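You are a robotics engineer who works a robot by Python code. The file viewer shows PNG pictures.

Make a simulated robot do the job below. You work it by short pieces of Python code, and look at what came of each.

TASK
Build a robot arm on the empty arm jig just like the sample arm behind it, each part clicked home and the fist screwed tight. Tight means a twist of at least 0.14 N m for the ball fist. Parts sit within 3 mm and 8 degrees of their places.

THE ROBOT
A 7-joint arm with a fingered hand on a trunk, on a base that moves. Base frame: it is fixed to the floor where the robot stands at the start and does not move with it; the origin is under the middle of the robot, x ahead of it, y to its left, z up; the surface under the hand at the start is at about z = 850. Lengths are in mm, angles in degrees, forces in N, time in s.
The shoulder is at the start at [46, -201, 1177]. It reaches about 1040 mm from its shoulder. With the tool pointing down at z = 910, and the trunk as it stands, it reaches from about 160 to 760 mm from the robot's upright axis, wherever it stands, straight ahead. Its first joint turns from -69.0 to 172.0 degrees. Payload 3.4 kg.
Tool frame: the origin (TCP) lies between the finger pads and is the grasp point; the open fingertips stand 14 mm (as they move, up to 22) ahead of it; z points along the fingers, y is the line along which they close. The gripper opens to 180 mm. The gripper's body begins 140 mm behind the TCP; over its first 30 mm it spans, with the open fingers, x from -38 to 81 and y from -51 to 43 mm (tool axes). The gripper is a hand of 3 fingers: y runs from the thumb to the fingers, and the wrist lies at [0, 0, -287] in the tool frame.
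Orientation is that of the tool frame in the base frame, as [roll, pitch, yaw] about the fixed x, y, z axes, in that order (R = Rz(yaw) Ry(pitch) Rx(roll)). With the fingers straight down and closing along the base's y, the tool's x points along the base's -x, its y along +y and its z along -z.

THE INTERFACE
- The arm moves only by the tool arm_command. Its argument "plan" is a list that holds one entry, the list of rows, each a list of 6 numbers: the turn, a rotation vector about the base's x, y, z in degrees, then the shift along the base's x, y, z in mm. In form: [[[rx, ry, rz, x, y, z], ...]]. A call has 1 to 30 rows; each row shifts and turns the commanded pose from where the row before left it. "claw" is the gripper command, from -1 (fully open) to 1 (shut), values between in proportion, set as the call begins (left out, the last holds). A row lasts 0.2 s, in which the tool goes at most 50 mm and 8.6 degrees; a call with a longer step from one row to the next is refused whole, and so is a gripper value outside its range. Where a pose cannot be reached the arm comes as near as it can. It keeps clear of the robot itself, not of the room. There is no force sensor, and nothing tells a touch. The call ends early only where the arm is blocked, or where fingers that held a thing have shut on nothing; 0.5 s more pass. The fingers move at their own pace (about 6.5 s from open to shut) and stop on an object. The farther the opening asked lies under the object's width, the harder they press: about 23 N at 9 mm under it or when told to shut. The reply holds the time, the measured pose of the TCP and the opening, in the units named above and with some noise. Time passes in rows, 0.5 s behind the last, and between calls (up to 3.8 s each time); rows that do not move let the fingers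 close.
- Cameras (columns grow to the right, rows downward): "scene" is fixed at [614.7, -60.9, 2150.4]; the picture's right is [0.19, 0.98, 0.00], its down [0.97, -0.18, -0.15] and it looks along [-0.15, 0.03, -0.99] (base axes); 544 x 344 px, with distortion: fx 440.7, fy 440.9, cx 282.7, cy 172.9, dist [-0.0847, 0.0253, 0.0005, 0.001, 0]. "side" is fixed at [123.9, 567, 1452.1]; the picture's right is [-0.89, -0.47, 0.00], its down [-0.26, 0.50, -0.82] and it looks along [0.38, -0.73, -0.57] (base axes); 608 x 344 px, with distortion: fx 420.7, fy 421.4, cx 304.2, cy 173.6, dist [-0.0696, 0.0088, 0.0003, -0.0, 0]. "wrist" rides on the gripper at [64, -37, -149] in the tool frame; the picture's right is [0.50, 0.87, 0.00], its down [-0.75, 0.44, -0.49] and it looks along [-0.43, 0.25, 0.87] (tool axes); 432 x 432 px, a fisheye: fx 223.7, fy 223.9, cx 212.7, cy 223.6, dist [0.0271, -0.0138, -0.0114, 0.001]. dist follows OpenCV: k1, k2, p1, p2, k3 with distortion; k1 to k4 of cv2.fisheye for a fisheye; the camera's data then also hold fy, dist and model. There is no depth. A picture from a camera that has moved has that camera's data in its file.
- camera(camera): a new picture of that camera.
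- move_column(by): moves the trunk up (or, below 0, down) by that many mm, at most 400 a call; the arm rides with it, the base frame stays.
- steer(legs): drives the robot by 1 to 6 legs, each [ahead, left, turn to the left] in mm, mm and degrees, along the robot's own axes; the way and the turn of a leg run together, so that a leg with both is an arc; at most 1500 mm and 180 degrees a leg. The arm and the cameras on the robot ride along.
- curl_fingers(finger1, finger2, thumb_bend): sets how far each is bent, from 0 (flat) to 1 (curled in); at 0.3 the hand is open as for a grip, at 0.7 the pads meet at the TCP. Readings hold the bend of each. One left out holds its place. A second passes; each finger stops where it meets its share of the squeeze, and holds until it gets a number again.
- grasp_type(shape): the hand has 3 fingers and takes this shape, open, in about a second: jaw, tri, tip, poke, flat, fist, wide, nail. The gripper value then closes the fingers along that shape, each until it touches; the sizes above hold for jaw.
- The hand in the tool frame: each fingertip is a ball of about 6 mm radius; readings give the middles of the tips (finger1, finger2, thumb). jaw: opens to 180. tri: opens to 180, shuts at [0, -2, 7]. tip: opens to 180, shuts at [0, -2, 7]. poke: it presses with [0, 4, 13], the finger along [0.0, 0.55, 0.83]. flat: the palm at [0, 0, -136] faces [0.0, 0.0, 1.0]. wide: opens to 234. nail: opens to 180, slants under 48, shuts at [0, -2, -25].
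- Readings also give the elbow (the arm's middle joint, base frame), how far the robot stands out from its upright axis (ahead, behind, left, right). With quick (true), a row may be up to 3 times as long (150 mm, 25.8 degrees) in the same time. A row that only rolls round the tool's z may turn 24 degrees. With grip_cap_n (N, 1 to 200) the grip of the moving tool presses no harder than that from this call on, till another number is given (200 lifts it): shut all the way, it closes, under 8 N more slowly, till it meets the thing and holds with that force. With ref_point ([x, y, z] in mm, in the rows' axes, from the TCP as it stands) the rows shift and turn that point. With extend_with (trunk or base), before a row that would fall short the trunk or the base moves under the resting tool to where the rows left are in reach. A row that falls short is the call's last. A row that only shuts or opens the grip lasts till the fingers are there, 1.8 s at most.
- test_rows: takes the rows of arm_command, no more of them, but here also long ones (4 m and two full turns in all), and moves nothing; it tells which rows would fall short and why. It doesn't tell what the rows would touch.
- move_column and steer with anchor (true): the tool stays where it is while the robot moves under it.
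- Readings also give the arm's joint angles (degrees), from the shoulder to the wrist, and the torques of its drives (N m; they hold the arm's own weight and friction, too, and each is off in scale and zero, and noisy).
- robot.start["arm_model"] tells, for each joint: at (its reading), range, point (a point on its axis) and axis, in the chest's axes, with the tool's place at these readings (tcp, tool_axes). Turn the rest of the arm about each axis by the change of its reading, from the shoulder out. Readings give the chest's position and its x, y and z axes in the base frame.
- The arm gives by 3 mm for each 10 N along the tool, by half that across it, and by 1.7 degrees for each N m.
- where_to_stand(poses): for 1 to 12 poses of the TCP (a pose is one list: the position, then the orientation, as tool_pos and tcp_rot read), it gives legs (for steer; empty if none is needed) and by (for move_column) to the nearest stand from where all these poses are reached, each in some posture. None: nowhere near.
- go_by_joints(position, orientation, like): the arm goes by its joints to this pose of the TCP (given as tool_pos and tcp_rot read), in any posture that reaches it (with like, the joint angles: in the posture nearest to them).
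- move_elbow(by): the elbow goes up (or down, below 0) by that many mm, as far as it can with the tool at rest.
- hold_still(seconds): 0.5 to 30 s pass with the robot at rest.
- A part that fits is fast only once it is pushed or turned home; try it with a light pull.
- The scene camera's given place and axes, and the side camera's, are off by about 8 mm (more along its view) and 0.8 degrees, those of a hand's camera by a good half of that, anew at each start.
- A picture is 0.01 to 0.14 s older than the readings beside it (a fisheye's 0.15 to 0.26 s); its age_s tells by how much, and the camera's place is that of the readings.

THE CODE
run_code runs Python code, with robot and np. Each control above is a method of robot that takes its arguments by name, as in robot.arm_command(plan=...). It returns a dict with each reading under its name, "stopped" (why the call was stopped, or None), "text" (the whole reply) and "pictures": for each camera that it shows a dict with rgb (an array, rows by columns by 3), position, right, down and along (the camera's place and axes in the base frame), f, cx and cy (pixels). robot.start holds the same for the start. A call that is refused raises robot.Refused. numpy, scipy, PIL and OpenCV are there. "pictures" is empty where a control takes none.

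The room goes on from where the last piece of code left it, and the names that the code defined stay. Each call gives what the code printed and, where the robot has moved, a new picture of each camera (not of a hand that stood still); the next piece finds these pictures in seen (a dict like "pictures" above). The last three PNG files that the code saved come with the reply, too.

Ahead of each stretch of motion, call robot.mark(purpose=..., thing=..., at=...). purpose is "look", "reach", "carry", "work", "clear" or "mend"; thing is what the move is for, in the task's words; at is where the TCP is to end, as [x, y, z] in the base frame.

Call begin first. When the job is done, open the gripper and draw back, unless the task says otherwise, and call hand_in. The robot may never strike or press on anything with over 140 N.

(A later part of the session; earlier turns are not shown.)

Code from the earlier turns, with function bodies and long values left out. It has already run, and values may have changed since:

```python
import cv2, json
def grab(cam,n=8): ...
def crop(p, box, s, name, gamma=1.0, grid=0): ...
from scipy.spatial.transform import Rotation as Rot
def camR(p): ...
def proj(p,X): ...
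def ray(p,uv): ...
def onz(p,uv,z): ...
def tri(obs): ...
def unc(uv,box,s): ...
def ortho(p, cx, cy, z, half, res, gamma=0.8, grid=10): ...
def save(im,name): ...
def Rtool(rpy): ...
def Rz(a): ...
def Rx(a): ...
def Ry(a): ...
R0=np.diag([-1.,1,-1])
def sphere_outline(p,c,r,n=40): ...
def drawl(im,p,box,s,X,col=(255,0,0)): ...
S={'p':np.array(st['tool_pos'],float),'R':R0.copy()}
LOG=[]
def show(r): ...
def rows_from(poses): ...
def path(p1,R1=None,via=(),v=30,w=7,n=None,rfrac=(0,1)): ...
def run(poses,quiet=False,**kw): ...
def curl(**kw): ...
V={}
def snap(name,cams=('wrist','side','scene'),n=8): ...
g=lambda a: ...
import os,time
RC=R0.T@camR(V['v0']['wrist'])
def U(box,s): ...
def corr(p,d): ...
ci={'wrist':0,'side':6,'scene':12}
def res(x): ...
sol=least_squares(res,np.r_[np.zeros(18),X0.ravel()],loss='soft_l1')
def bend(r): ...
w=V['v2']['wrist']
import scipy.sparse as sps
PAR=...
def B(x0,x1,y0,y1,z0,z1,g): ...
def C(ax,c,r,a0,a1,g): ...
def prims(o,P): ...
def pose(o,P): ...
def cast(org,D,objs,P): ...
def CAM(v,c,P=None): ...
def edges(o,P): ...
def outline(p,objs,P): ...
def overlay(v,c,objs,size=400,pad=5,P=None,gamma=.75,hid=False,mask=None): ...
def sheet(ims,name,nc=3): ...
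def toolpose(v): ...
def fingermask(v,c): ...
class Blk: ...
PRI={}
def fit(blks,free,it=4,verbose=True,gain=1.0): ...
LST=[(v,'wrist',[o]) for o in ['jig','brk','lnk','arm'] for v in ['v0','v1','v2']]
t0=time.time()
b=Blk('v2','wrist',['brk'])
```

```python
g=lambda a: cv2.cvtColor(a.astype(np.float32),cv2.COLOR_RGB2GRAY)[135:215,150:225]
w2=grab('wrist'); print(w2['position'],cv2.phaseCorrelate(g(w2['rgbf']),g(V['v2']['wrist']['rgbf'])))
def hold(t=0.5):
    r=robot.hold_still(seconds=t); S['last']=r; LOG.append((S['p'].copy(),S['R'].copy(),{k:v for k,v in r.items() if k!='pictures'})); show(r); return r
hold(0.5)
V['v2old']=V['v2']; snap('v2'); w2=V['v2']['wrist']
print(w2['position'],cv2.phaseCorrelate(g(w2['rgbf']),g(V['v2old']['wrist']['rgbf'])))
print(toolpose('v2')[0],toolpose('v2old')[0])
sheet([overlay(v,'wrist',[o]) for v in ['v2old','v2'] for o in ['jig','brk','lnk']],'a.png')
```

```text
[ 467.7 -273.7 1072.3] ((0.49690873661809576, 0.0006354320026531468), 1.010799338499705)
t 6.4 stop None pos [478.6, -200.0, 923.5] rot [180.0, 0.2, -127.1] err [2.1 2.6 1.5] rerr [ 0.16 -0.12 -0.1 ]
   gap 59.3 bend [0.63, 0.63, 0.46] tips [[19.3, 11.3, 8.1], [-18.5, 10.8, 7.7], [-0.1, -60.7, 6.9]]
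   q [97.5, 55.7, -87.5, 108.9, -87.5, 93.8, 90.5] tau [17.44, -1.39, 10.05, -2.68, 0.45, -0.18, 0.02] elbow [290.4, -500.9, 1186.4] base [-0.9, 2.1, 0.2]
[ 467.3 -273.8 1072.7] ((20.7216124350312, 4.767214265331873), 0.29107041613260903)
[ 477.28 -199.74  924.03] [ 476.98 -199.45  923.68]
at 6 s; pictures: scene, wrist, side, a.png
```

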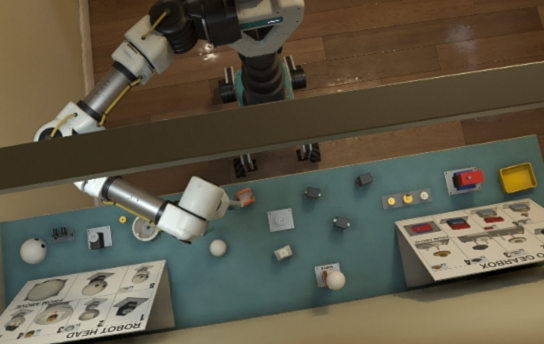

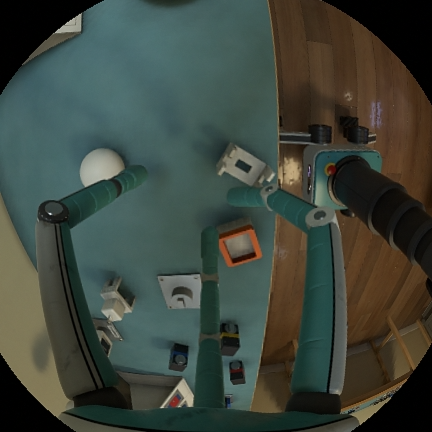

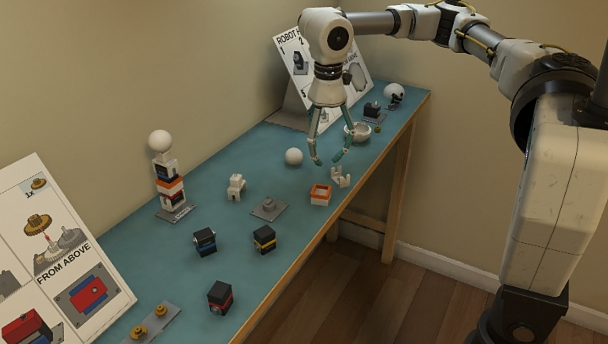

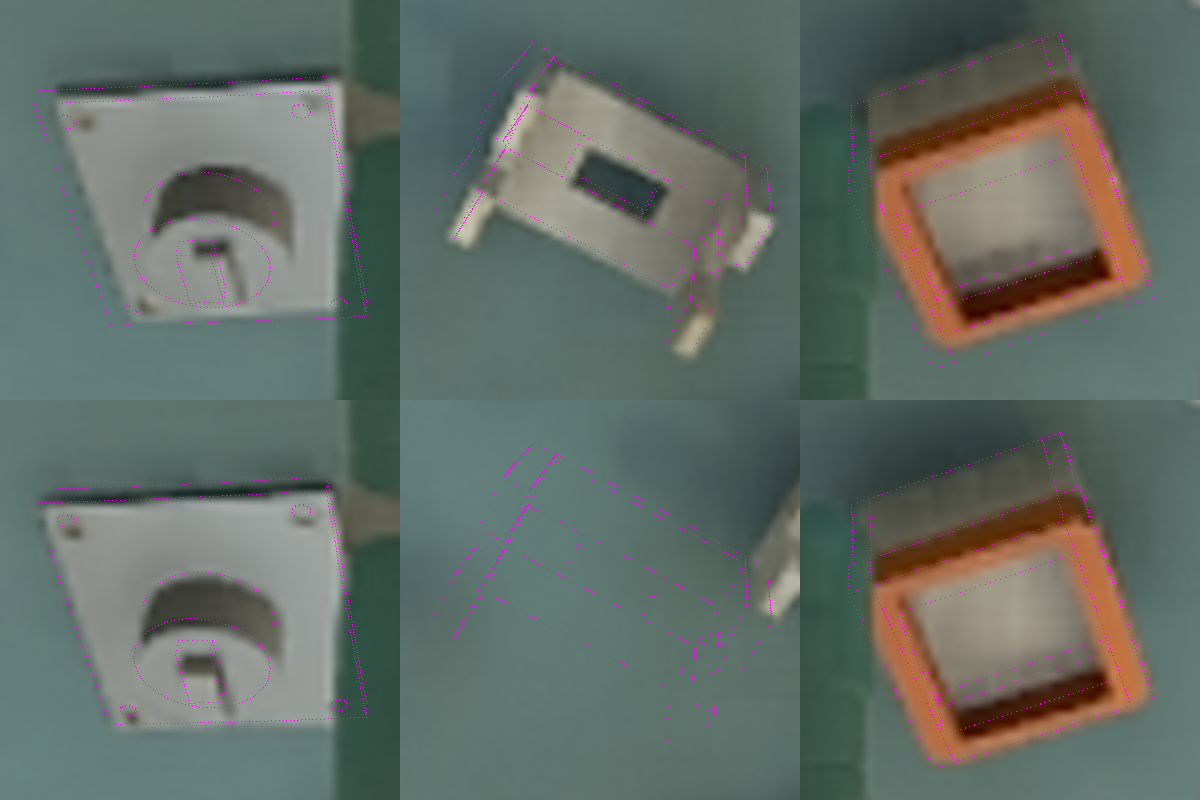

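```python
PRI.update({'%s.wrist%d'%(v,i):(0,s_) for v,sg in [('v0',[.3]*3+[.1]*3),('v1',[5]*3+[1]*3),('v2',[.3]*3+[.1]*3),('v2old',[5]*3+[1]*3)] for i,s_ in enumerate(sg)})
for n in PRI: PAR.setdefault(n,0.)
print(onz(CAM('v2','wrist'),[243,166],855))
crop(V['v2']['wrist'],(200,125,300,215),10,'a.png',0.8)
crop(V['v2']['side'],(300,140,365,210),14,'b.png',0.9)
save(np.hstack([ortho(CAM('v2',c),460,-215,856,60,5) for c in ['wrist','side']]),'c.png')
for v in ['v0','v1','v2old','v2']:
    r_=V[v]['r']; Rt=Rtool(r_['tcp_rot']); p=V[v]['wrist']
    print(v,Rt.T@(p['position']-r_['tool_pos']),Rot.from_matrix(Rt.T@camR(p)@RC.T).as_rotvec(degrees=True), camR(p).T@(r_['tool_pos']-p['position']))
```

```text
[[ 444.18 -212.69  855.  ]]
v0 [  64.26  -36.94 -148.95] [ 0.1 -0.1 -0. ] [ -0.07  -8.77 166.14]
v1 [  64.83  -37.95 -148.56] [ 0.04 -0.06  0.04] [  0.38  -7.69 166.29]
v2old [  64.64  -35.6  -149.19] [-0.06 -0.05  0.11] [ -1.69  -9.28 166.17]
v2 [  65.16  -35.5  -149.43] [ 0.13 -0.17  0.05] [ -1.54  -9.08 166.58]
at 6 s; pictures: a.png, b.png, c.png
```

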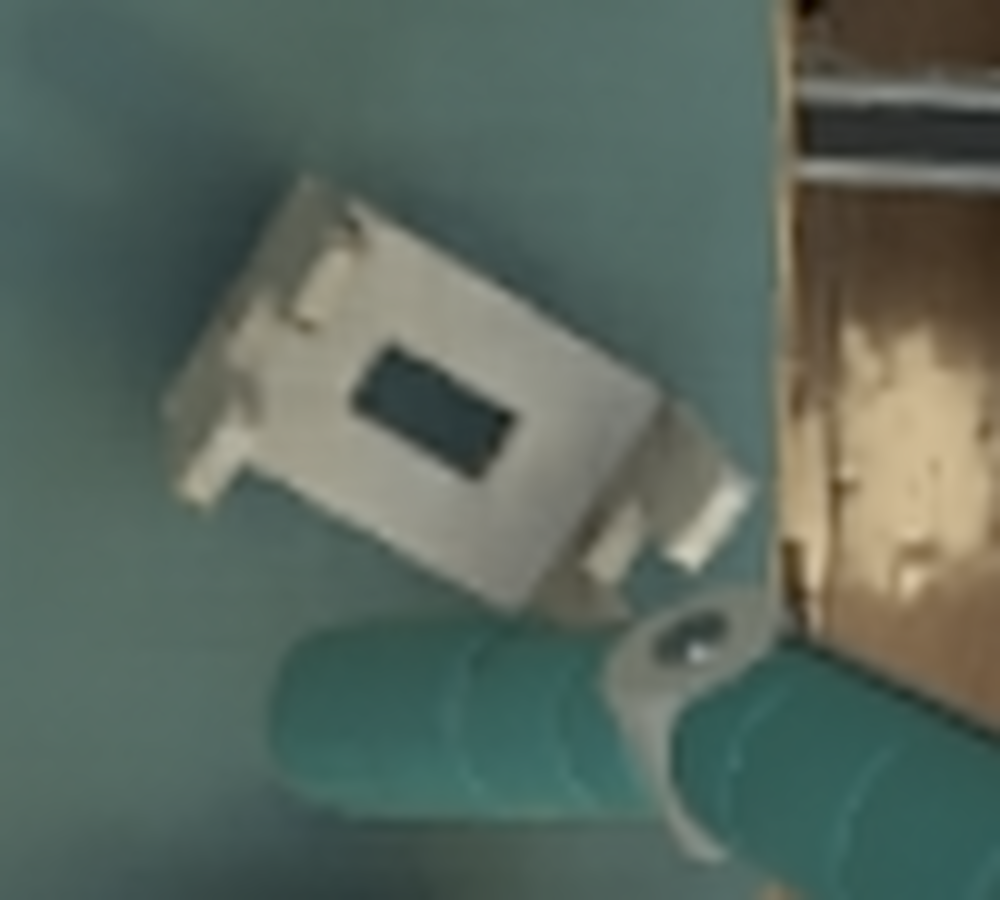

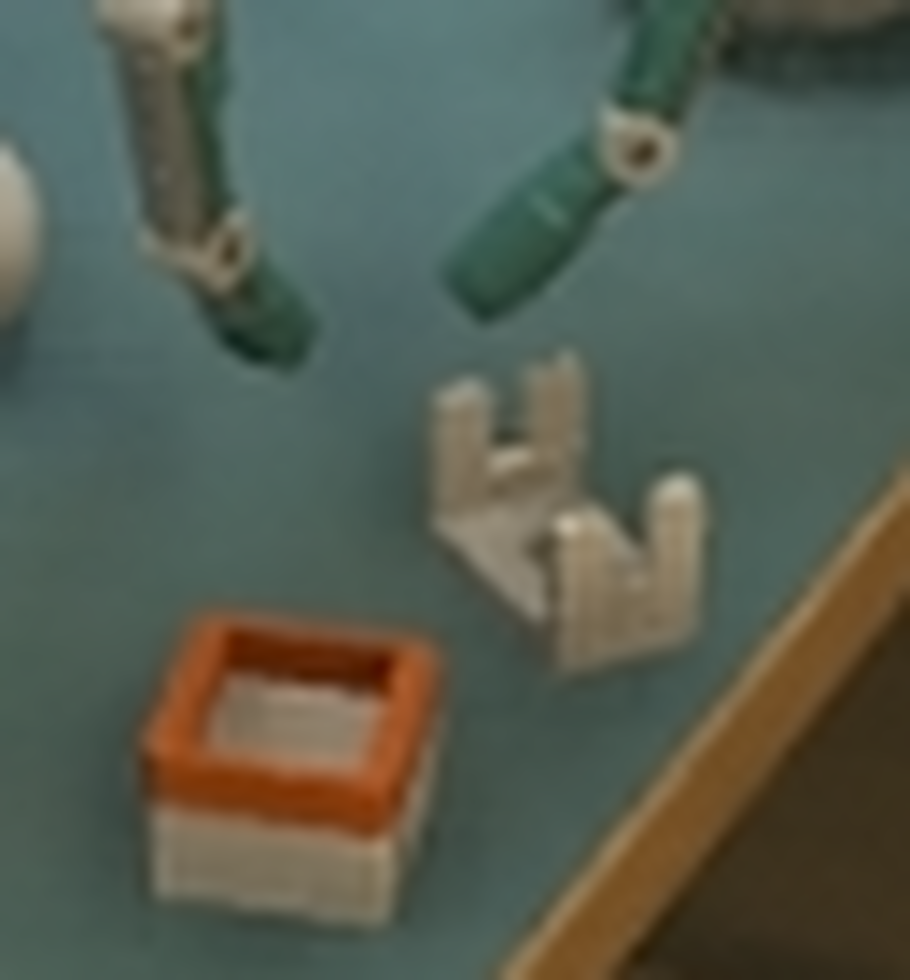

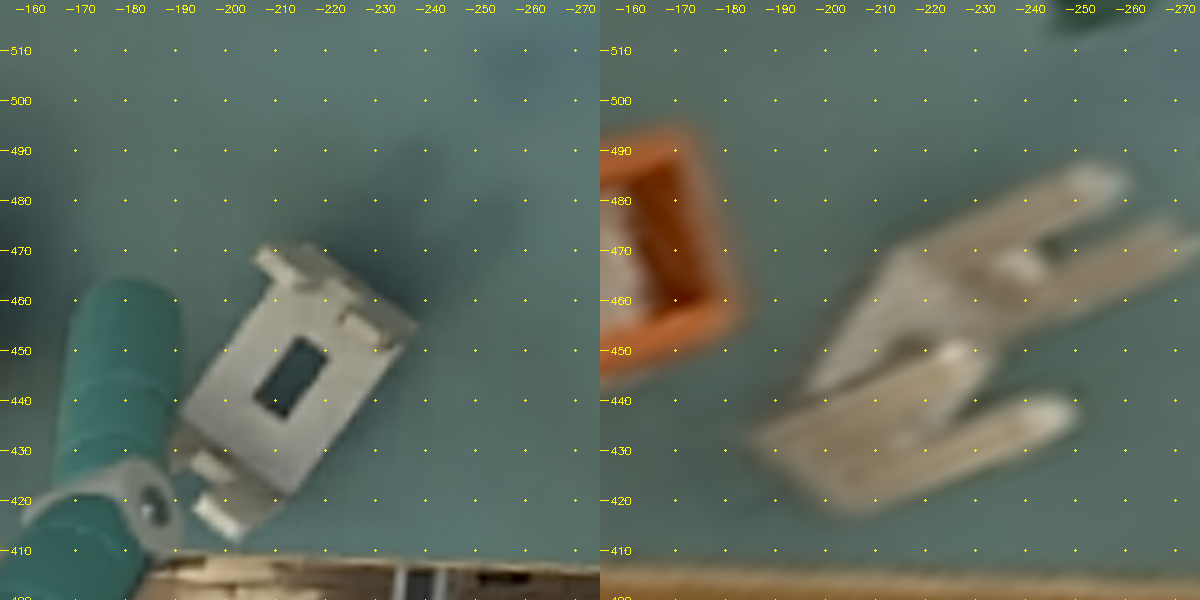

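```python
PAR.update(brk0_x=PAR['brk_x'],brk0_y=PAR['brk_y'],brk0_a=PAR['brk_a'],brk_x=444.3,brk_y=-213.,brk_a=55.,lnk_X=40.,lnk_Y=40.,lnk_d=14.)
def mk(L): 
    o=[]
    for a in L:
        try:
            b=Blk(*a)
            if len(b.x)>120: o.append(b)
        except Exception as e: print(a,e)
    return o
LA=[('v0','wrist',[o]) for o in ['jig','brk0','lnk','arm','red','yel','blu','bal']]+[('v1','wrist',[o]) for o in ['jig','brk0','lnk','arm','red','yel','bal']]+[('v2','wrist',[o]) for o in ['jig','brk','lnk','arm','red','yel','blu','bal']]
LA+=[('v1','side',[o]) for o in ['jig','lnk','arm','red','blu','yel','bal']]+[('v1','side',['brk0','lnk']),('v2','side',['brk'])]
LA+=[('v2','scene',[o]) for o in ['jig','arm','red','blu','yel','bal']]+[('v0','scene',['brk0'])]
camp=['%s%d'%(c,i) for c in ci for i in range(6)]; vp=lambda v:['%s.wrist%d'%(v,i) for i in range(6)]
posep=[n for n in PAR if n.split('_')[-1] in('x','y','a')]
t0=time.time(); BL=mk(LA); print(time.time()-t0)
fit(BL,camp+vp('v0')+vp('v1')+vp('v2')+posep+['zt'],it=6); print(time.time()-t0)
dimp=[n for n in PAR if '_' in n and n not in posep]
fit(BL,camp+vp('v0')+vp('v1')+vp('v2')+posep+['zt']+dimp,it=6); print(time.time()-t0)
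sheet([overlay(v,'wrist',[o]) for v in ['v1','v2'] for o in ['jig','brk0' if v=='v1' else 'brk','lnk']],'a.png')
sheet([overlay(v,'wrist',[o]) for v in ['v0','v2'] for o in ['arm','blu','red']],'b.png')
sheet([overlay('v2','side',[o],size=300) for o in ['jig','brk','lnk','arm','red','blu','yel','bal']],'c.png',4)
```

```text
0.8205223083496094
step 0.90 rms [3.4, 6.8, 9.2, 6.4, 6.6, 5.9, 6.7, 6.2, 4.5, 7.1, 8.2, 5.9, 6.6, 7.0, 5.3, 7.1, 6.3, 10.3, 5.5, 7.4, 8.3, 8.2, 4.3, 5.8, 8.2, 7.2, 7.7, 9.9, 9.8, 7.0, 6.9, 6.3, 3.3, 4.7, 3.6, 5.9, 4.4, 4.9, 6.8]
wrist0=0.06(0.25)  wrist1=-0.91(0.25)  wrist2=-1.58(0.23)  wrist3=-0.25(0.07)  wrist4=0.14(0.07)  wrist5=-0.02(0.07)  side0=-3.73(0.47)  side1=-0.52(0.45)  side2=8.57(0.29)  side3=0.16(0.03)  side4=-0.17(0.03)  side5=-0.09(0.03)  scene0=6.54(1.56)  scene1=-3.95(1.42)  scene2=7.35(0.51)  scene3=0.33(0.06)  scene4=0.21(0.07)  scene5=0.43(0.04)  v0.wrist0=0.48(0.24)  v0.wrist1=-0.05(0.24)  v0.wrist2=0.49(0.22)  v0.wrist3=-0.11(0.07)  v0.wrist4=0.02(0.07)  v0.wrist5=0.03(0.07)  v1.wrist0=0.17(0.29)  v1.wrist1=-0.79(0.30)  v1.wrist2=1.04(0.24)  v1.wrist3=-0.09(0.08)  v1.wrist4=0.04(0.08)  v1.wrist5=-0.07(0.07)  v2.wrist0=-0.48(0.24)  v2.wrist1=0.04(0.24)  v2.wrist2=-0.51(0.22)  v2.wrist3=0.09(0.07)  v2.wrist4=-0.01(0.07)  v2.wrist5=-0.03(0.07)  jig_x=540.51(0.09)  jig_y=-43.42(0.08)  jig_a=-1.89(0.08)  brk_x=445.08(0.12)  brk_y=-213.82(0.12)  brk_a=52.58(0.19)  red_x=474.34(0.14)  red_y=218.72(0.14)  red_a=8.48(0.30)  yel_x=484.27(0.11)  yel_y=63.13(0.11)  yel_a=-21.55(0.25)  blu_x=584.01(0.14)  blu_y=124.22(0.13)  blu_a=-29.32(0.37)  lnk_x=456.00(0.10)  lnk_y=-130.21(0.10)  lnk_a=14.28(0.20)  arm_x=634.11(0.11)  arm_y=-54.59(0.11)  arm_a=12.50(0.24)  bal_x=584.37(0.12)  bal_y=-234.11(0.11)  brk0_x=495.73(0.11)  brk0_y=-216.38(0.10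)  brk0_a=52.66(0.16)  zt=851.45(0.08)
8.00745940208435
step 1.80 rms [3.1, 6.1, 5.5, 5.7, 5.7, 5.0, 6.4, 5.0, 3.7, 5.6, 5.5, 5.4, 5.1, 5.3, 4.3, 5.3, 5.2, 5.2, 4.9, 6.2, 6.7, 6.8, 3.8, 5.1, 6.0, 6.9, 5.7, 9.0, 7.6, 5.4, 5.3, 5.2, 3.2, 4.3, 3.4, 6.2, 5.3, 4.1, 6.7]
wrist0=-0.09(0.24)  wrist1=-1.33(0.24)  wrist2=-1.76(0.23)  wrist3=-0.35(0.07)  wrist4=0.23(0.07)  wrist5=0.08(0.07)  side0=-5.92(0.33)  side1=-2.42(0.38)  side2=8.62(0.24)  side3=0.06(0.02)  side4=-0.02(0.02)  side5=-0.13(0.02)  scene0=3.08(1.52)  scene1=-3.85(1.66)  scene2=6.75(0.48)  scene3=0.36(0.07)  scene4=0.38(0.07)  scene5=0.50(0.03)  v0.wrist0=0.37(0.23)  v0.wrist1=0.06(0.23)  v0.wrist2=0.11(0.22)  v0.wrist3=-0.06(0.07)  v0.wrist4=-0.01(0.07)  v0.wrist5=0.05(0.07)  v1.wrist0=-0.18(0.27)  v1.wrist1=-0.65(0.27)  v1.wrist2=0.96(0.23)  v1.wrist3=-0.06(0.07)  v1.wrist4=0.11(0.07)  v1.wrist5=0.02(0.07)  v2.wrist0=-0.37(0.23)  v2.wrist1=-0.07(0.23)  v2.wrist2=-0.13(0.22)  v2.wrist3=0.03(0.07)  v2.wrist4=0.03(0.07)  v2.wrist5=-0.05(0.07)  jig_x=539.94(0.08)  jig_y=-43.42(0.07)  jig_a=-2.01(0.07)  brk_x=444.73(0.09)  brk_y=-214.26(0.10)  brk_a=53.01(0.16)  red_x=474.37(0.12)  red_y=218.98(0.11)  red_a=8.02(0.21)  yel_x=484.22(0.09)  yel_y=62.87(0.09)  yel_a=-21.97(0.21)  blu_x=583.49(0.12)  blu_y=124.14(0.12)  blu_a=-28.92(0.31)  lnk_x=455.95(0.08)  lnk_y=-129.94(0.08)  lnk_a=14.20(0.11)  arm_x=633.95(0.11)  arm_y=-54.36(0.10)  arm_a=12.83(0.21)  bal_x=583.97(0.12)  bal_y=-234.40(0.09)  brk0_x=494.79(0.09)  brk0_y=-215.70(0.09)  brk0_a=52.71(0.12)  zt=852.05(0.11)  jig_px=58.72(0.09)  jig_py=70.64(0.08)  jig_t=3.93(0.10)  jig_r=14.44(0.04)  jig_h=18.55(0.14)  jig_kx=6.89(0.13)  jig_ky=14.76(0.19)  jig_kh=6.30(0.22)  jig_sx=24.10(0.08)  jig_sy=29.46(0.08)  brk_L=45.09(0.10)  brk_W=27.87(0.06)  brk_t=5.47(0.17)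  brk_w=3.56(0.07)  brk_H=31.18(0.16)  brk_s=8.21(0.13)  brk_sb=14.37(0.22)  brk_hx=7.85(0.10)  brk_hy=15.76(0.10)  srv_L=32.34(0.10)  srv_W=27.24(0.07)  srv_H=44.89(0.11)  srv_b0=18.85(0.21)  srv_b1=27.00(0.20)  srv_hz=10.40(0.09)  srv_hr=9.86(0.08)  srv_ht=2.64(0.17)  srv_pr=5.31(0.26)  srv_pl=6.30(0.23)  srv_bo=0.29(0.09)  lnk_X=40.83(0.11)  lnk_Y=41.29(0.09)  lnk_o=0.07(0.12)  lnk_H=27.41(0.12)  lnk_h=18.45(0.14)  lnk_px=28.93(0.14)  lnk_py=33.23(0.12)  lnk_d=13.26(0.51)  arm_L=45.36(0.19)  arm_W=27.82(0.18)  arm_t=5.41(0.26)  arm_w=4.12(0.16)  arm_H=30.31(0.19)  arm_s=9.24(0.50)  arm_sb=16.51(0.94)  arm_bx=21.53(0.23)  arm_by=24.49(0.22)  arm_bh=21.25(0.22)  arm_sr=3.32(0.22)  arm_sh=9.06(0.36)  bal_r=22.99(0.03)  bal_c=20.58(0.17)
20.159173011779785
at 6 s; pictures: a.png, b.png, c.png
```

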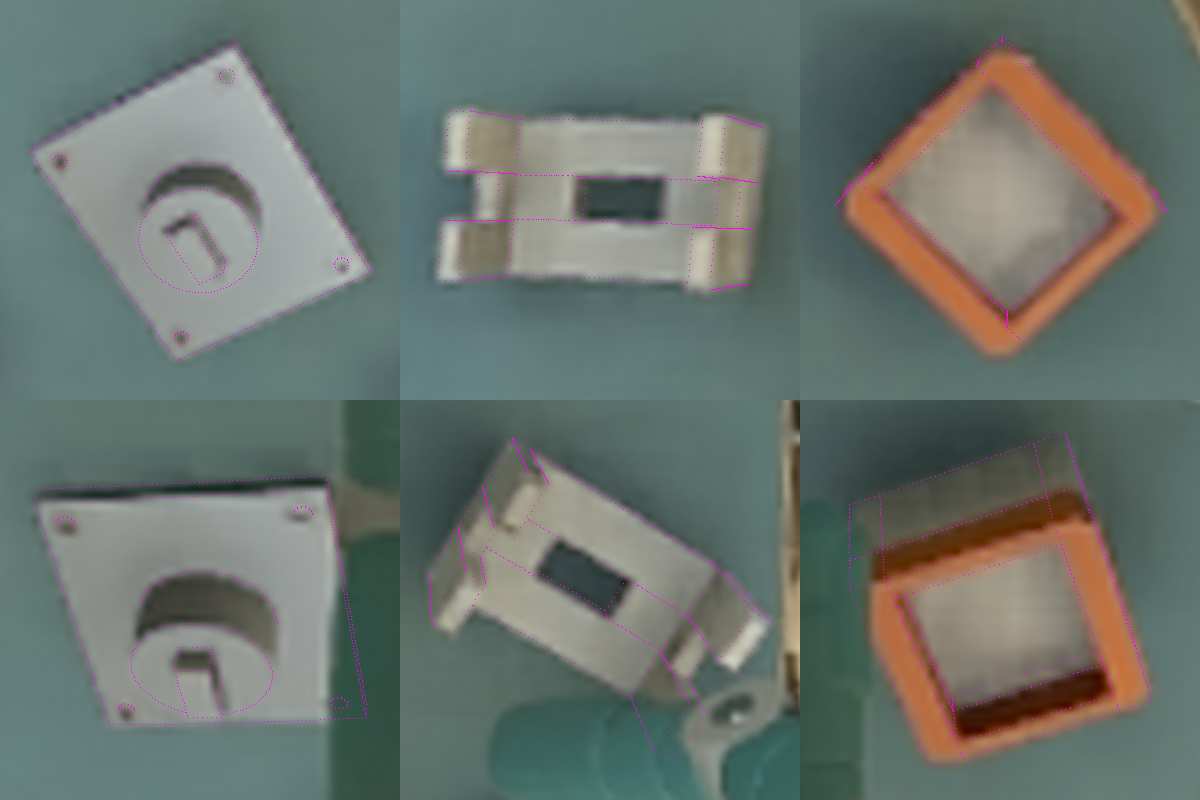

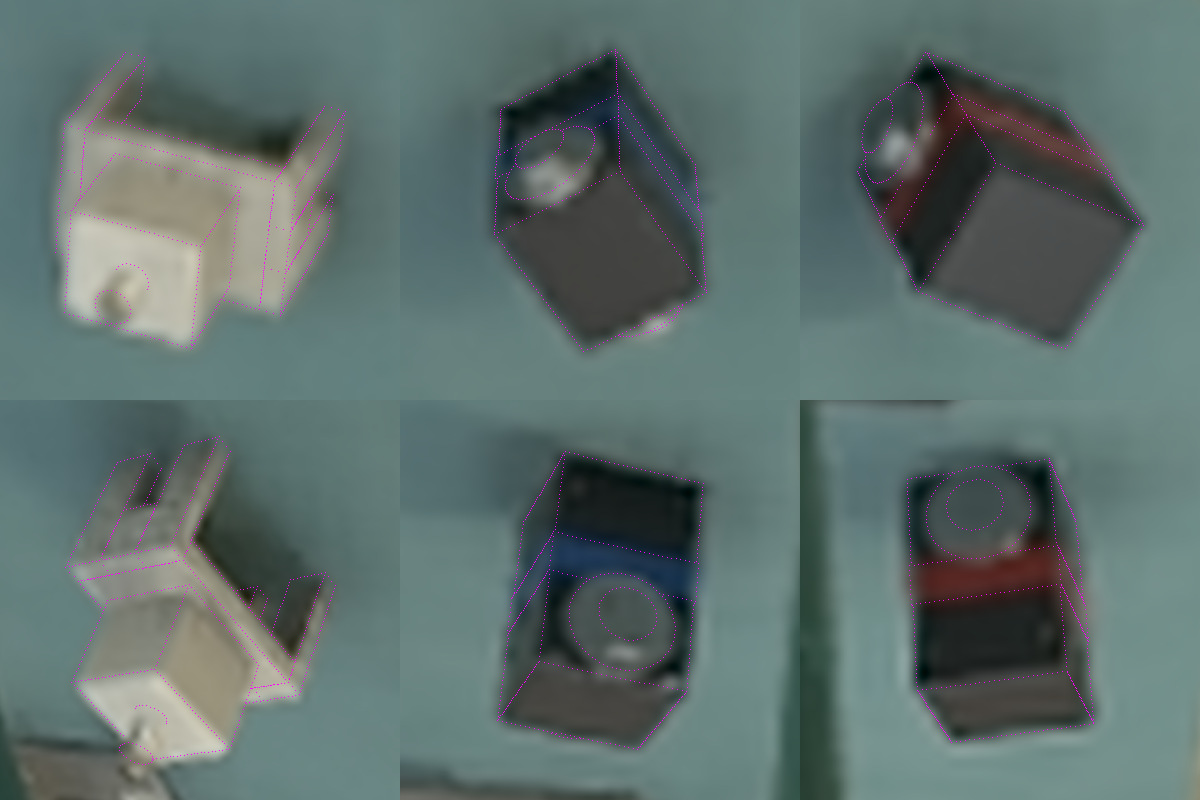

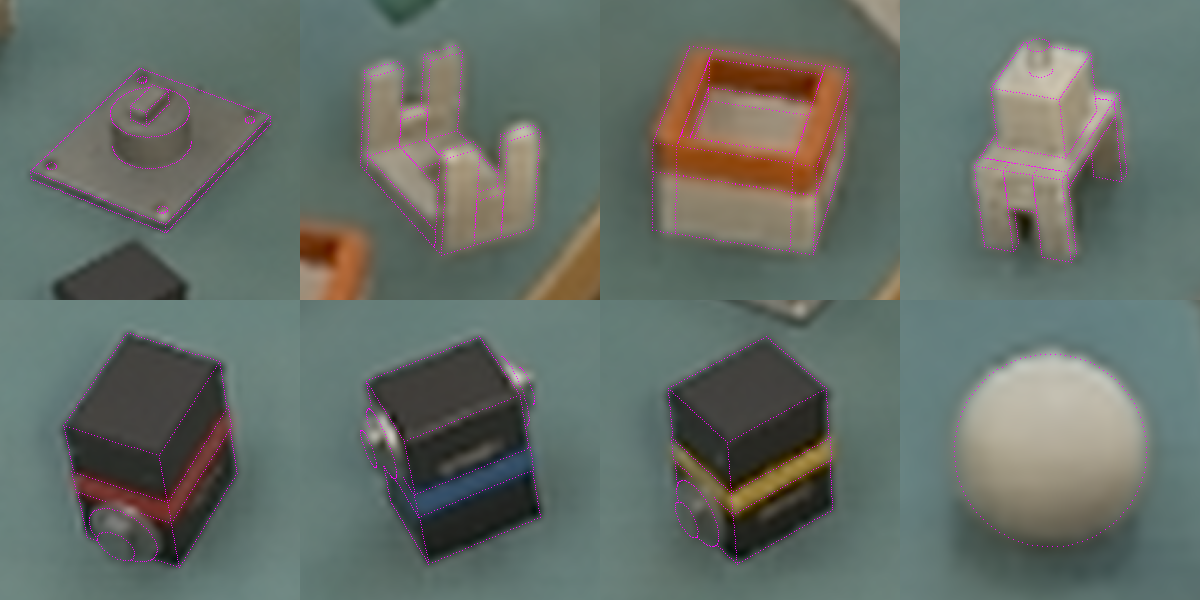

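```python
PAR['srv_pr']=3.7; PAR['srv_pl']=6.3; PAR['lnk_d']=12.
dimp=[n for n in dimp if n not in('srv_pr','srv_pl','lnk_d')]
BL=mk(LA)
fit(BL,camp+vp('v0')+vp('v1')+vp('v2')+posep+['zt']+dimp,it=14,gain=1.3)
def tipsW(v):
    r_=V[v]['r']; return np.array(r_['fingertips'])@Rtool(r_['tcp_rot']).T+r_['tool_pos']
def tipsheet(v,cam):
    row=[]; p=CAM(v,cam)
    for t in tipsW(v):
        u=proj(p,t)[0].astype(int); h=20 if cam=='wrist' else 10; box=(u[0]-h,u[1]-h,u[0]+h,u[1]+h); s=200//h
        im=crop(p,box,s,None,0.7); drawl(im,p,box,s,sphere_outline(p,t,6)); row.append(im)
    return row
sheet(tipsheet('v0','wrist')+tipsheet('v1','wrist')+tipsheet('v2','wrist'),'a.png')
sheet(tipsheet('v0','side')+tipsheet('v1','side')+tipsheet('v2','side'),'b.png')
```

```text
step 1.33 rms [3.1, 6.3, 5.3, 5.7, 5.8, 4.9, 6.2, 4.9, 3.6, 5.6, 5.2, 5.4, 4.9, 5.2, 4.2, 5.2, 5.2, 5.0, 5.2, 6.1, 6.5, 6.6, 3.9, 5.1, 5.9, 7.0, 5.7, 8.8, 7.6, 5.5, 5.2, 4.9, 3.2, 4.3, 3.6, 5.2, 5.1, 4.1, 6.8]
wrist0=-0.70(0.24)  wrist1=-1.33(0.24)  wrist2=-1.86(0.23)  wrist3=-0.34(0.07)  wrist4=0.38(0.07)  wrist5=-0.04(0.07)  side0=-5.12(0.36)  side1=-4.61(0.35)  side2=7.60(0.24)  side3=-0.06(0.02)  side4=-0.09(0.02)  side5=-0.37(0.03)  scene0=6.98(1.45)  scene1=4.46(1.39)  scene2=6.63(0.46)  scene3=0.74(0.06)  scene4=0.20(0.06)  scene5=0.39(0.03)  v0.wrist0=0.42(0.23)  v0.wrist1=0.13(0.23)  v0.wrist2=-0.12(0.22)  v0.wrist3=-0.01(0.07)  v0.wrist4=0.01(0.07)  v0.wrist5=0.05(0.07)  v1.wrist0=-0.00(0.27)  v1.wrist1=-1.05(0.27)  v1.wrist2=1.18(0.23)  v1.wrist3=-0.14(0.07)  v1.wrist4=0.10(0.07)  v1.wrist5=-0.00(0.07)  v2.wrist0=-0.43(0.23)  v2.wrist1=-0.14(0.23)  v2.wrist2=0.10(0.22)  v2.wrist3=-0.01(0.07)  v2.wrist4=0.01(0.07)  v2.wrist5=-0.05(0.07)  jig_x=539.72(0.08)  jig_y=-43.13(0.07)  jig_a=-1.85(0.07)  brk_x=445.06(0.10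)  brk_y=-214.35(0.10)  brk_a=53.24(0.15)  red_x=473.42(0.11)  red_y=219.21(0.12)  red_a=8.16(0.21)  yel_x=483.73(0.09)  yel_y=62.92(0.10)  yel_a=-21.83(0.21)  blu_x=582.84(0.11)  blu_y=124.72(0.12)  blu_a=-28.59(0.28)  lnk_x=456.00(0.08)  lnk_y=-130.02(0.08)  lnk_a=14.34(0.10)  arm_x=633.80(0.11)  arm_y=-53.71(0.10)  arm_a=12.91(0.21)  bal_x=584.35(0.12)  bal_y=-233.96(0.09)  brk0_x=495.04(0.09)  brk0_y=-215.40(0.09)  brk0_a=52.86(0.12)  zt=852.06(0.10)  jig_px=58.67(0.09)  jig_py=70.66(0.08)  jig_t=3.96(0.10)  jig_r=14.43(0.04)  jig_h=18.44(0.14)  jig_kx=6.73(0.13)  jig_ky=14.67(0.19)  jig_kh=6.32(0.22)  jig_sx=24.10(0.08)  jig_sy=29.48(0.08)  brk_L=44.95(0.10)  brk_W=27.83(0.06)  brk_t=5.78(0.16)  brk_w=3.52(0.08)  brk_H=31.39(0.16)  brk_s=8.13(0.13)  brk_sb=14.55(0.22)  brk_hx=7.82(0.10)  brk_hy=15.72(0.11)  srv_L=32.31(0.09)  srv_W=27.31(0.07)  srv_H=44.95(0.11)  srv_b0=18.70(0.21)  srv_b1=26.69(0.18)  srv_hz=10.49(0.09)  srv_hr=9.90(0.08)  srv_ht=2.92(0.15)  srv_bo=0.28(0.10)  lnk_X=40.81(0.11)  lnk_Y=41.24(0.09)  lnk_o=0.04(0.11)  lnk_H=27.44(0.12)  lnk_h=18.42(0.14)  lnk_px=28.74(0.11)  lnk_py=33.55(0.12)  arm_L=45.31(0.18)  arm_W=27.77(0.18)  arm_t=5.56(0.27)  arm_w=4.06(0.17)  arm_H=30.21(0.20)  arm_s=9.59(0.50)  arm_sb=16.38(0.93)  arm_bx=21.59(0.23)  arm_by=24.59(0.21)  arm_bh=21.21(0.23)  arm_sr=3.26(0.21)  arm_sh=9.51(0.36)  bal_r=22.99(0.03)  bal_c=20.31(0.16)
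at 6 s; pictures: a.png, b.png
```

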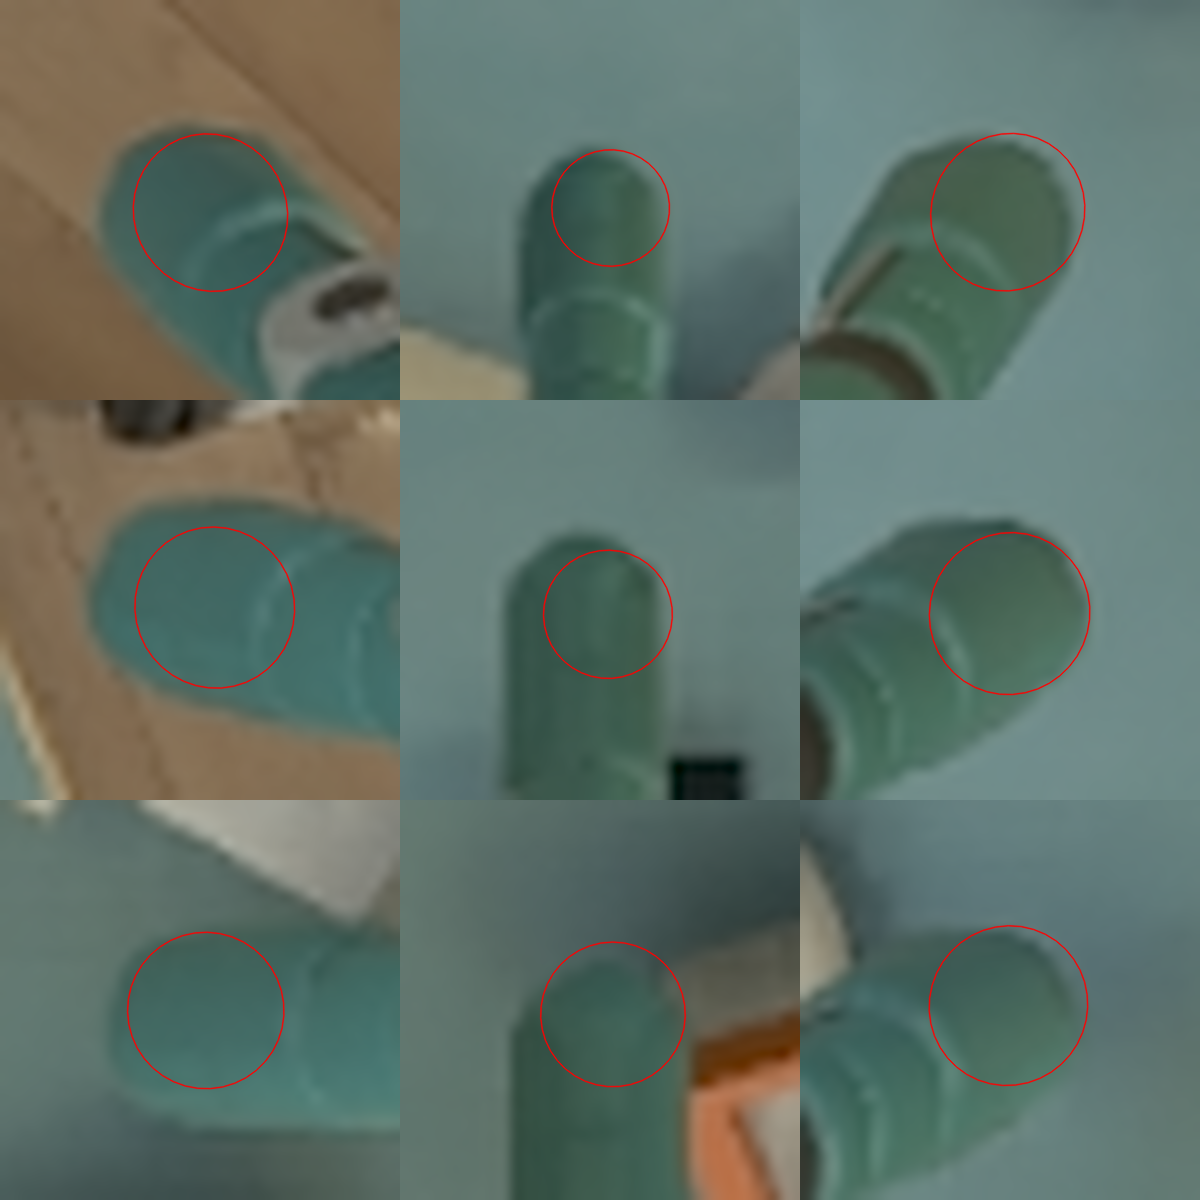

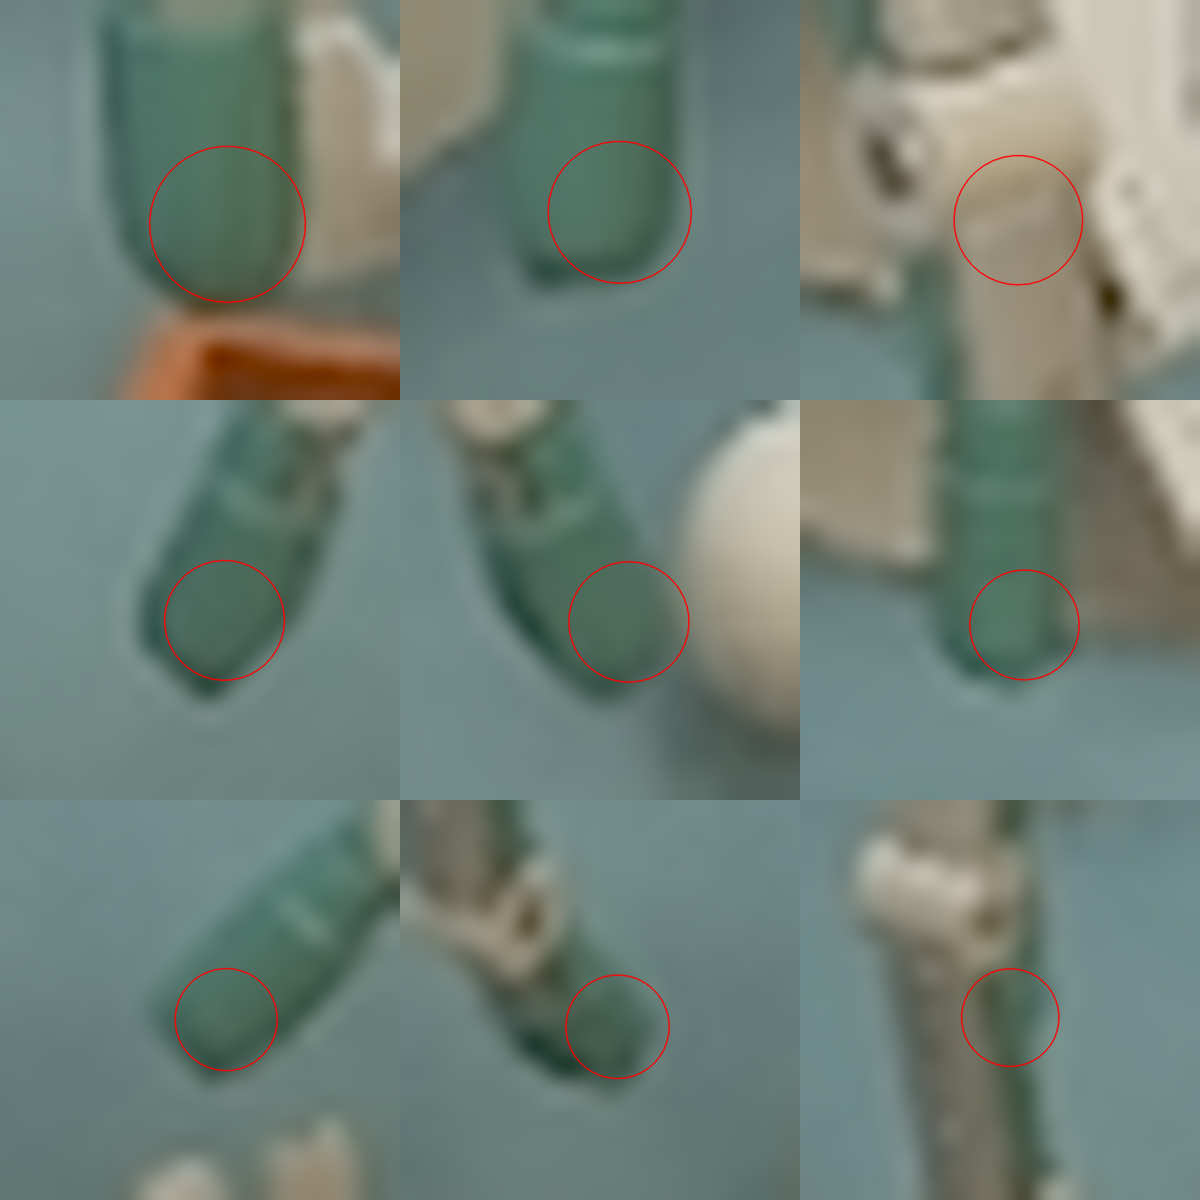

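```python
hs=[];hr=[]
for v in ['v0','v1','v2']:
    p=CAM(v,'wrist'); r_=V[v]['r']; hs.append(camR(p).T@(r_['tool_pos']-p['position'])); hr.append(camR(p).T@Rtool(r_['tcp_rot']))
print(np.array(hs))
HT=np.mean(hs,0)+[-1.1,0,0]; HR=Rot.from_matrix(hr).mean().as_matrix()
def hand(v):
    p=CAM(v,'wrist'); return p['position']+camR(p)@HT,camR(p)@HR
def newview(v,sg=(1.,.15)):
    snap(v)
    for i in range(6): PRI['%s.wrist%d'%(v,i)]=(0,sg[i//3]); PAR['%s.wrist%d'%(v,i)]=0.
def rep(v):
    h,R=hand(v); c,Rc=V[v]['cmd']
    print(v,'hand',h,'rot',Rot.from_matrix(R@R0.T).as_euler('zyx',degrees=True),'hand-cmd',h-c,Rot.from_matrix(R@Rc.T).as_rotvec(degrees=True),'hand-read',h-V[v]['r']['tool_pos'])
for v in ['v0','v1','v2']: rep(v)
def settle(ps,n=2): return ps+[ps[-1]]*n
Rg=Rz(PAR['brk_a'])@R0
goal=np.array([PAR['brk_x'],PAR['brk_y'],PAR['zt']+21+7.5])+25*Rg[:,1]
off=hand('v2')[0]-S['p']; print(goal,off)
tgt=goal-off*[0.5,1,1]
robot.mark(purpose='reach',thing='shoulder bracket',at=goal.tolist())
r=run(settle(path(tgt,Rg,via=[tgt+[0,0,42],tgt+[0,0,25]],v=14)))
newview('v3'); rep('v3')
sheet([overlay('v3','wrist',[o]) for o in ['jig','brk','lnk']],'a.png')
```

```text
[[ -0.92  -8.61 168.08]
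 [ -0.29  -6.72 166.92]
 [ -1.56  -8.65 168.29]]
v0 hand [ 445.58   37.04 1082.87] rot [-0.03  0.15  0.07] hand-cmd [ 0.88 -0.76  0.57] [ 0.07  0.15 -0.03] hand-read [ 0.88 -0.76  0.57]
v1 hand [ 471.46 -100.85 1003.23] rot [30.02  0.05 -0.1 ] hand-cmd [ 1.46 -0.85  3.23] [-0.1   0.05  0.02] hand-read [ 1.16 -1.45 -1.37]
v2 hand [ 479.1  -199.75  924.29] rot [52.91 -0.23  0.13] hand-cmd [2.6  2.85 2.29] [ 0.13 -0.23 -0.09] hand-read [0.5  0.25 0.79]
[ 425.03 -199.38  880.56] [2.6  2.85 2.29]
t 8.5 stop None pos [422.5, -201.1, 880.7] rot [180.0, 0.2, -126.6] err [-1.2  1.1  2.4] rerr [ 0.16 -0.12  0.16]
   gap 59.3 bend [0.63, 0.63, 0.46] tips [[19.3, 11.3, 8.1], [-18.5, 10.8, 7.7], [-0.1, -60.7, 6.9]]
   q [94.5, 60.1, -90.4, 119.1, -90.8, 89.4, 95.7] tau [15.07, -0.75, 9.93, -1.38, 0.38, -0.36, -0.02] elbow [267.0, -518.4, 1172.9] base [-0.9, 2.1, 0.2]
v3 hand [ 424.04 -201.12  880.34] rot [53.39  0.1   0.02] hand-cmd [0.3  1.11 2.06] [0.02 0.1  0.15] hand-read [ 1.54 -0.02 -0.36]
at 9 s; pictures: scene, wrist, side, a.png
```

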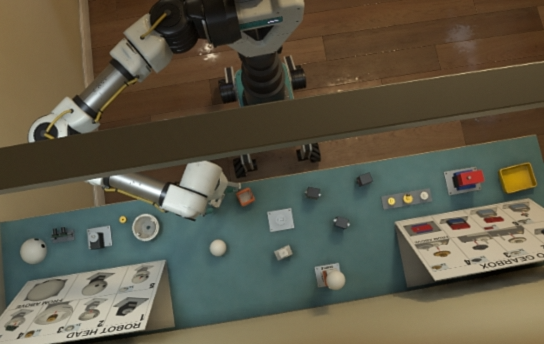

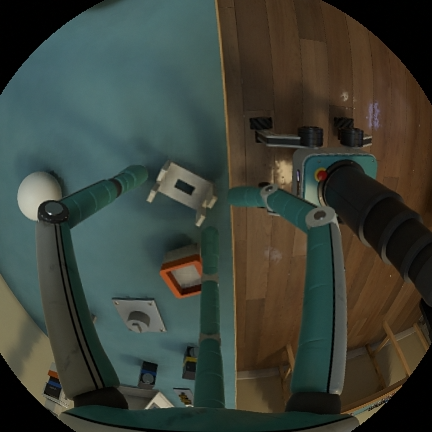

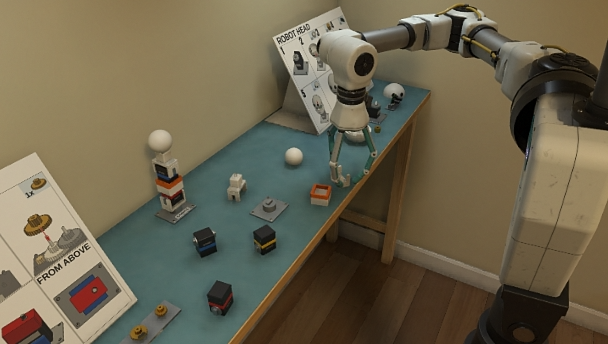

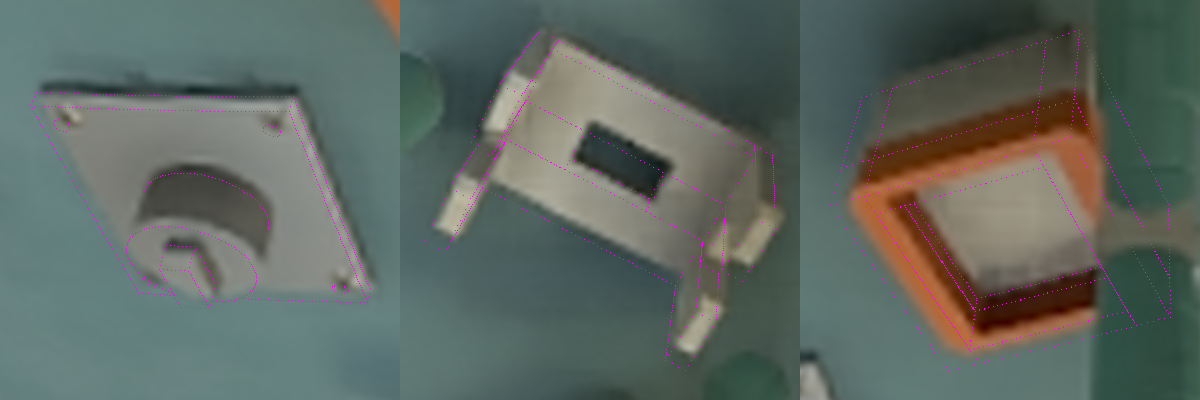

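```python
def shift(a,b,box):
    x0,y0,x1,y1=box; f=lambda p: cv2.cvtColor(p['rgbf'].astype(np.float32),cv2.COLOR_RGB2GRAY)[y0:y1,x0:x1]
    cc,M=cv2.findTransformECC(f(a),f(b),np.eye(2,3,dtype=np.float32),cv2.MOTION_TRANSLATION,(3,100,1e-6),None,1); return np.round(M[:,2],2),round(cc,3)
for v in ['v1','v2old','v2','v3']:
    print(v,shift(V['v0']['scene'],V[v]['scene'],(370,165,540,290)),shift(V['v0']['side'],V[v]['side'],(0,150,290,340)))
LB=[('v3','wrist',[o]) for o in ['jig','brk','lnk','bal']]
for i in range(6): PRI['v3.wrist%d'%i]=(0,[3,.5][i//3])
for k in range(2): fit(mk(LB),vp('v3'),it=8,gain=1.3)
rep('v3')
h,R=hand('v3'); print('bracket in hand',R.T@(pose('brk',PAR)[0]-h))
sheet([overlay('v3','wrist',[o]) for o in ['jig','brk','lnk','bal','blu','yel']],'a.png')
```

```text
v1 (array([-0.,  0.], dtype=float32), 1.0) (array([0., 0.], dtype=float32), 0.999)
v2old (array([-0.01,  0.  ], dtype=float32), 1.0) (array([-0.01, -0.  ], dtype=float32), 0.997)
v2 (array([-0.,  0.], dtype=float32), 1.0) (array([-0.01, -0.  ], dtype=float32), 0.997)
v3 (array([-0.01, -0.  ], dtype=float32), 1.0) (array([-0.01,  0.  ], dtype=float32), 0.999)
step 0.13 rms [5.4, 5.2, 5.1, 11.4]
v3.wrist0=-1.50(0.10)  v3.wrist1=2.40(0.09)  v3.wrist2=-1.61(0.07)  v3.wrist3=0.09(0.03)  v3.wrist4=0.14(0.03)  v3.wrist5=0.14(0.02)
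step 0.03 rms [5.0, 5.2, 5.6, 13.4]
v3.wrist0=-1.58(0.10)  v3.wrist1=2.41(0.10)  v3.wrist2=-1.63(0.07)  v3.wrist3=0.08(0.03)  v3.wrist4=0.16(0.03)  v3.wrist5=0.17(0.03)
v3 hand [ 425.24 -200.18  882.82] rot [53.31  0.33 -0.03] hand-cmd [1.51 2.05 4.55] [-0.03  0.33  0.08] hand-read [2.74 0.92 2.12]
bracket in hand [ -0.6  -24.49  30.65]
at 9 s; pictures: a.png
```

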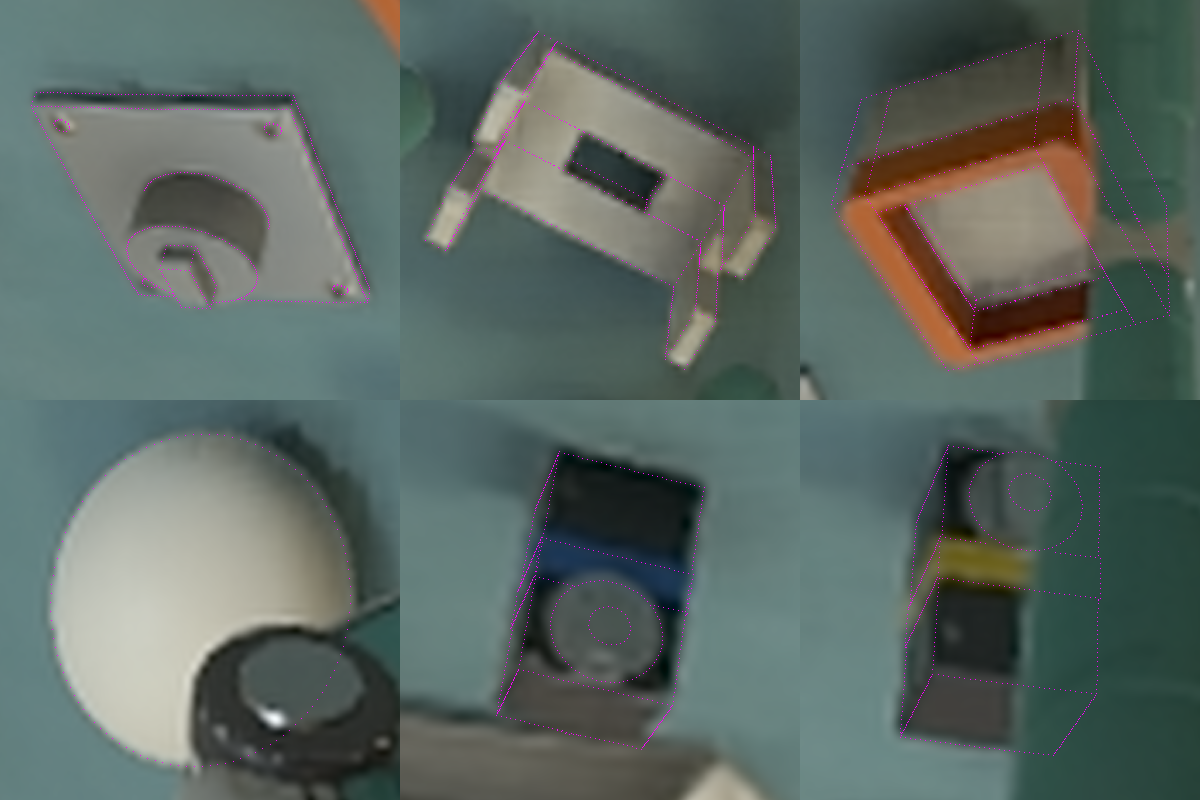

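```python
r=curl(finger1=bend(8.5),finger2=bend(9.5),thumb_bend=bend(45))
newview('v4')
for i in range(6): PAR['v4.wrist%d'%i]=PAR['v3.wrist%d'%i]; PRI['v4.wrist%d'%i]=(0,[3,.5][i//3])
fit(mk([('v4','wrist',[o]) for o in ['jig','lnk','blu']]),vp('v4'),it=8,gain=1.3); rep('v4')
crop(V['v4']['wrist'],(115,140,265,260),8,'a.png',0.8)
sheet([overlay('v4','wrist',['brk'],size=600,pad=12),overlay('v4','side',['brk'],size=600,pad=12)],'b.png',2)
```

```text
t 9.7 stop None pos [422.7, -201.2, 880.8] rot [180.0, 0.2, -126.6] err [-1.   1.   2.5] rerr [ 0.16 -0.12  0.16]
   gap 37.0 bend [0.7, 0.69, 0.52] tips [[5.5, 4.2, 7.3], [-9.2, 5.0, 6.8], [0.2, -47.2, 6.9]]
   q [94.5, 60.1, -90.4, 119.1, -90.8, 89.4, 95.7] tau [15.94, -0.15, 9.29, -1.62, 0.56, -0.21, -0.04] elbow [267.0, -518.4, 1172.9] base [-0.9, 2.1, 0.2]
step 0.05 rms [4.9, 5.3, 7.8]
v4.wrist0=-2.23(0.16)  v4.wrist1=0.69(0.13)  v4.wrist2=-1.61(0.19)  v4.wrist3=-0.19(0.03)  v4.wrist4=0.43(0.04)  v4.wrist5=0.18(0.04)
v4 hand [ 425.18 -201.07  882.32] rot [53.44  0.51  0.25] hand-cmd [1.45 1.16 4.04] [0.26 0.51 0.2 ] hand-read [2.48 0.13 1.52]
at 10 s; pictures: scene, wrist, side, a.png, b.png
```

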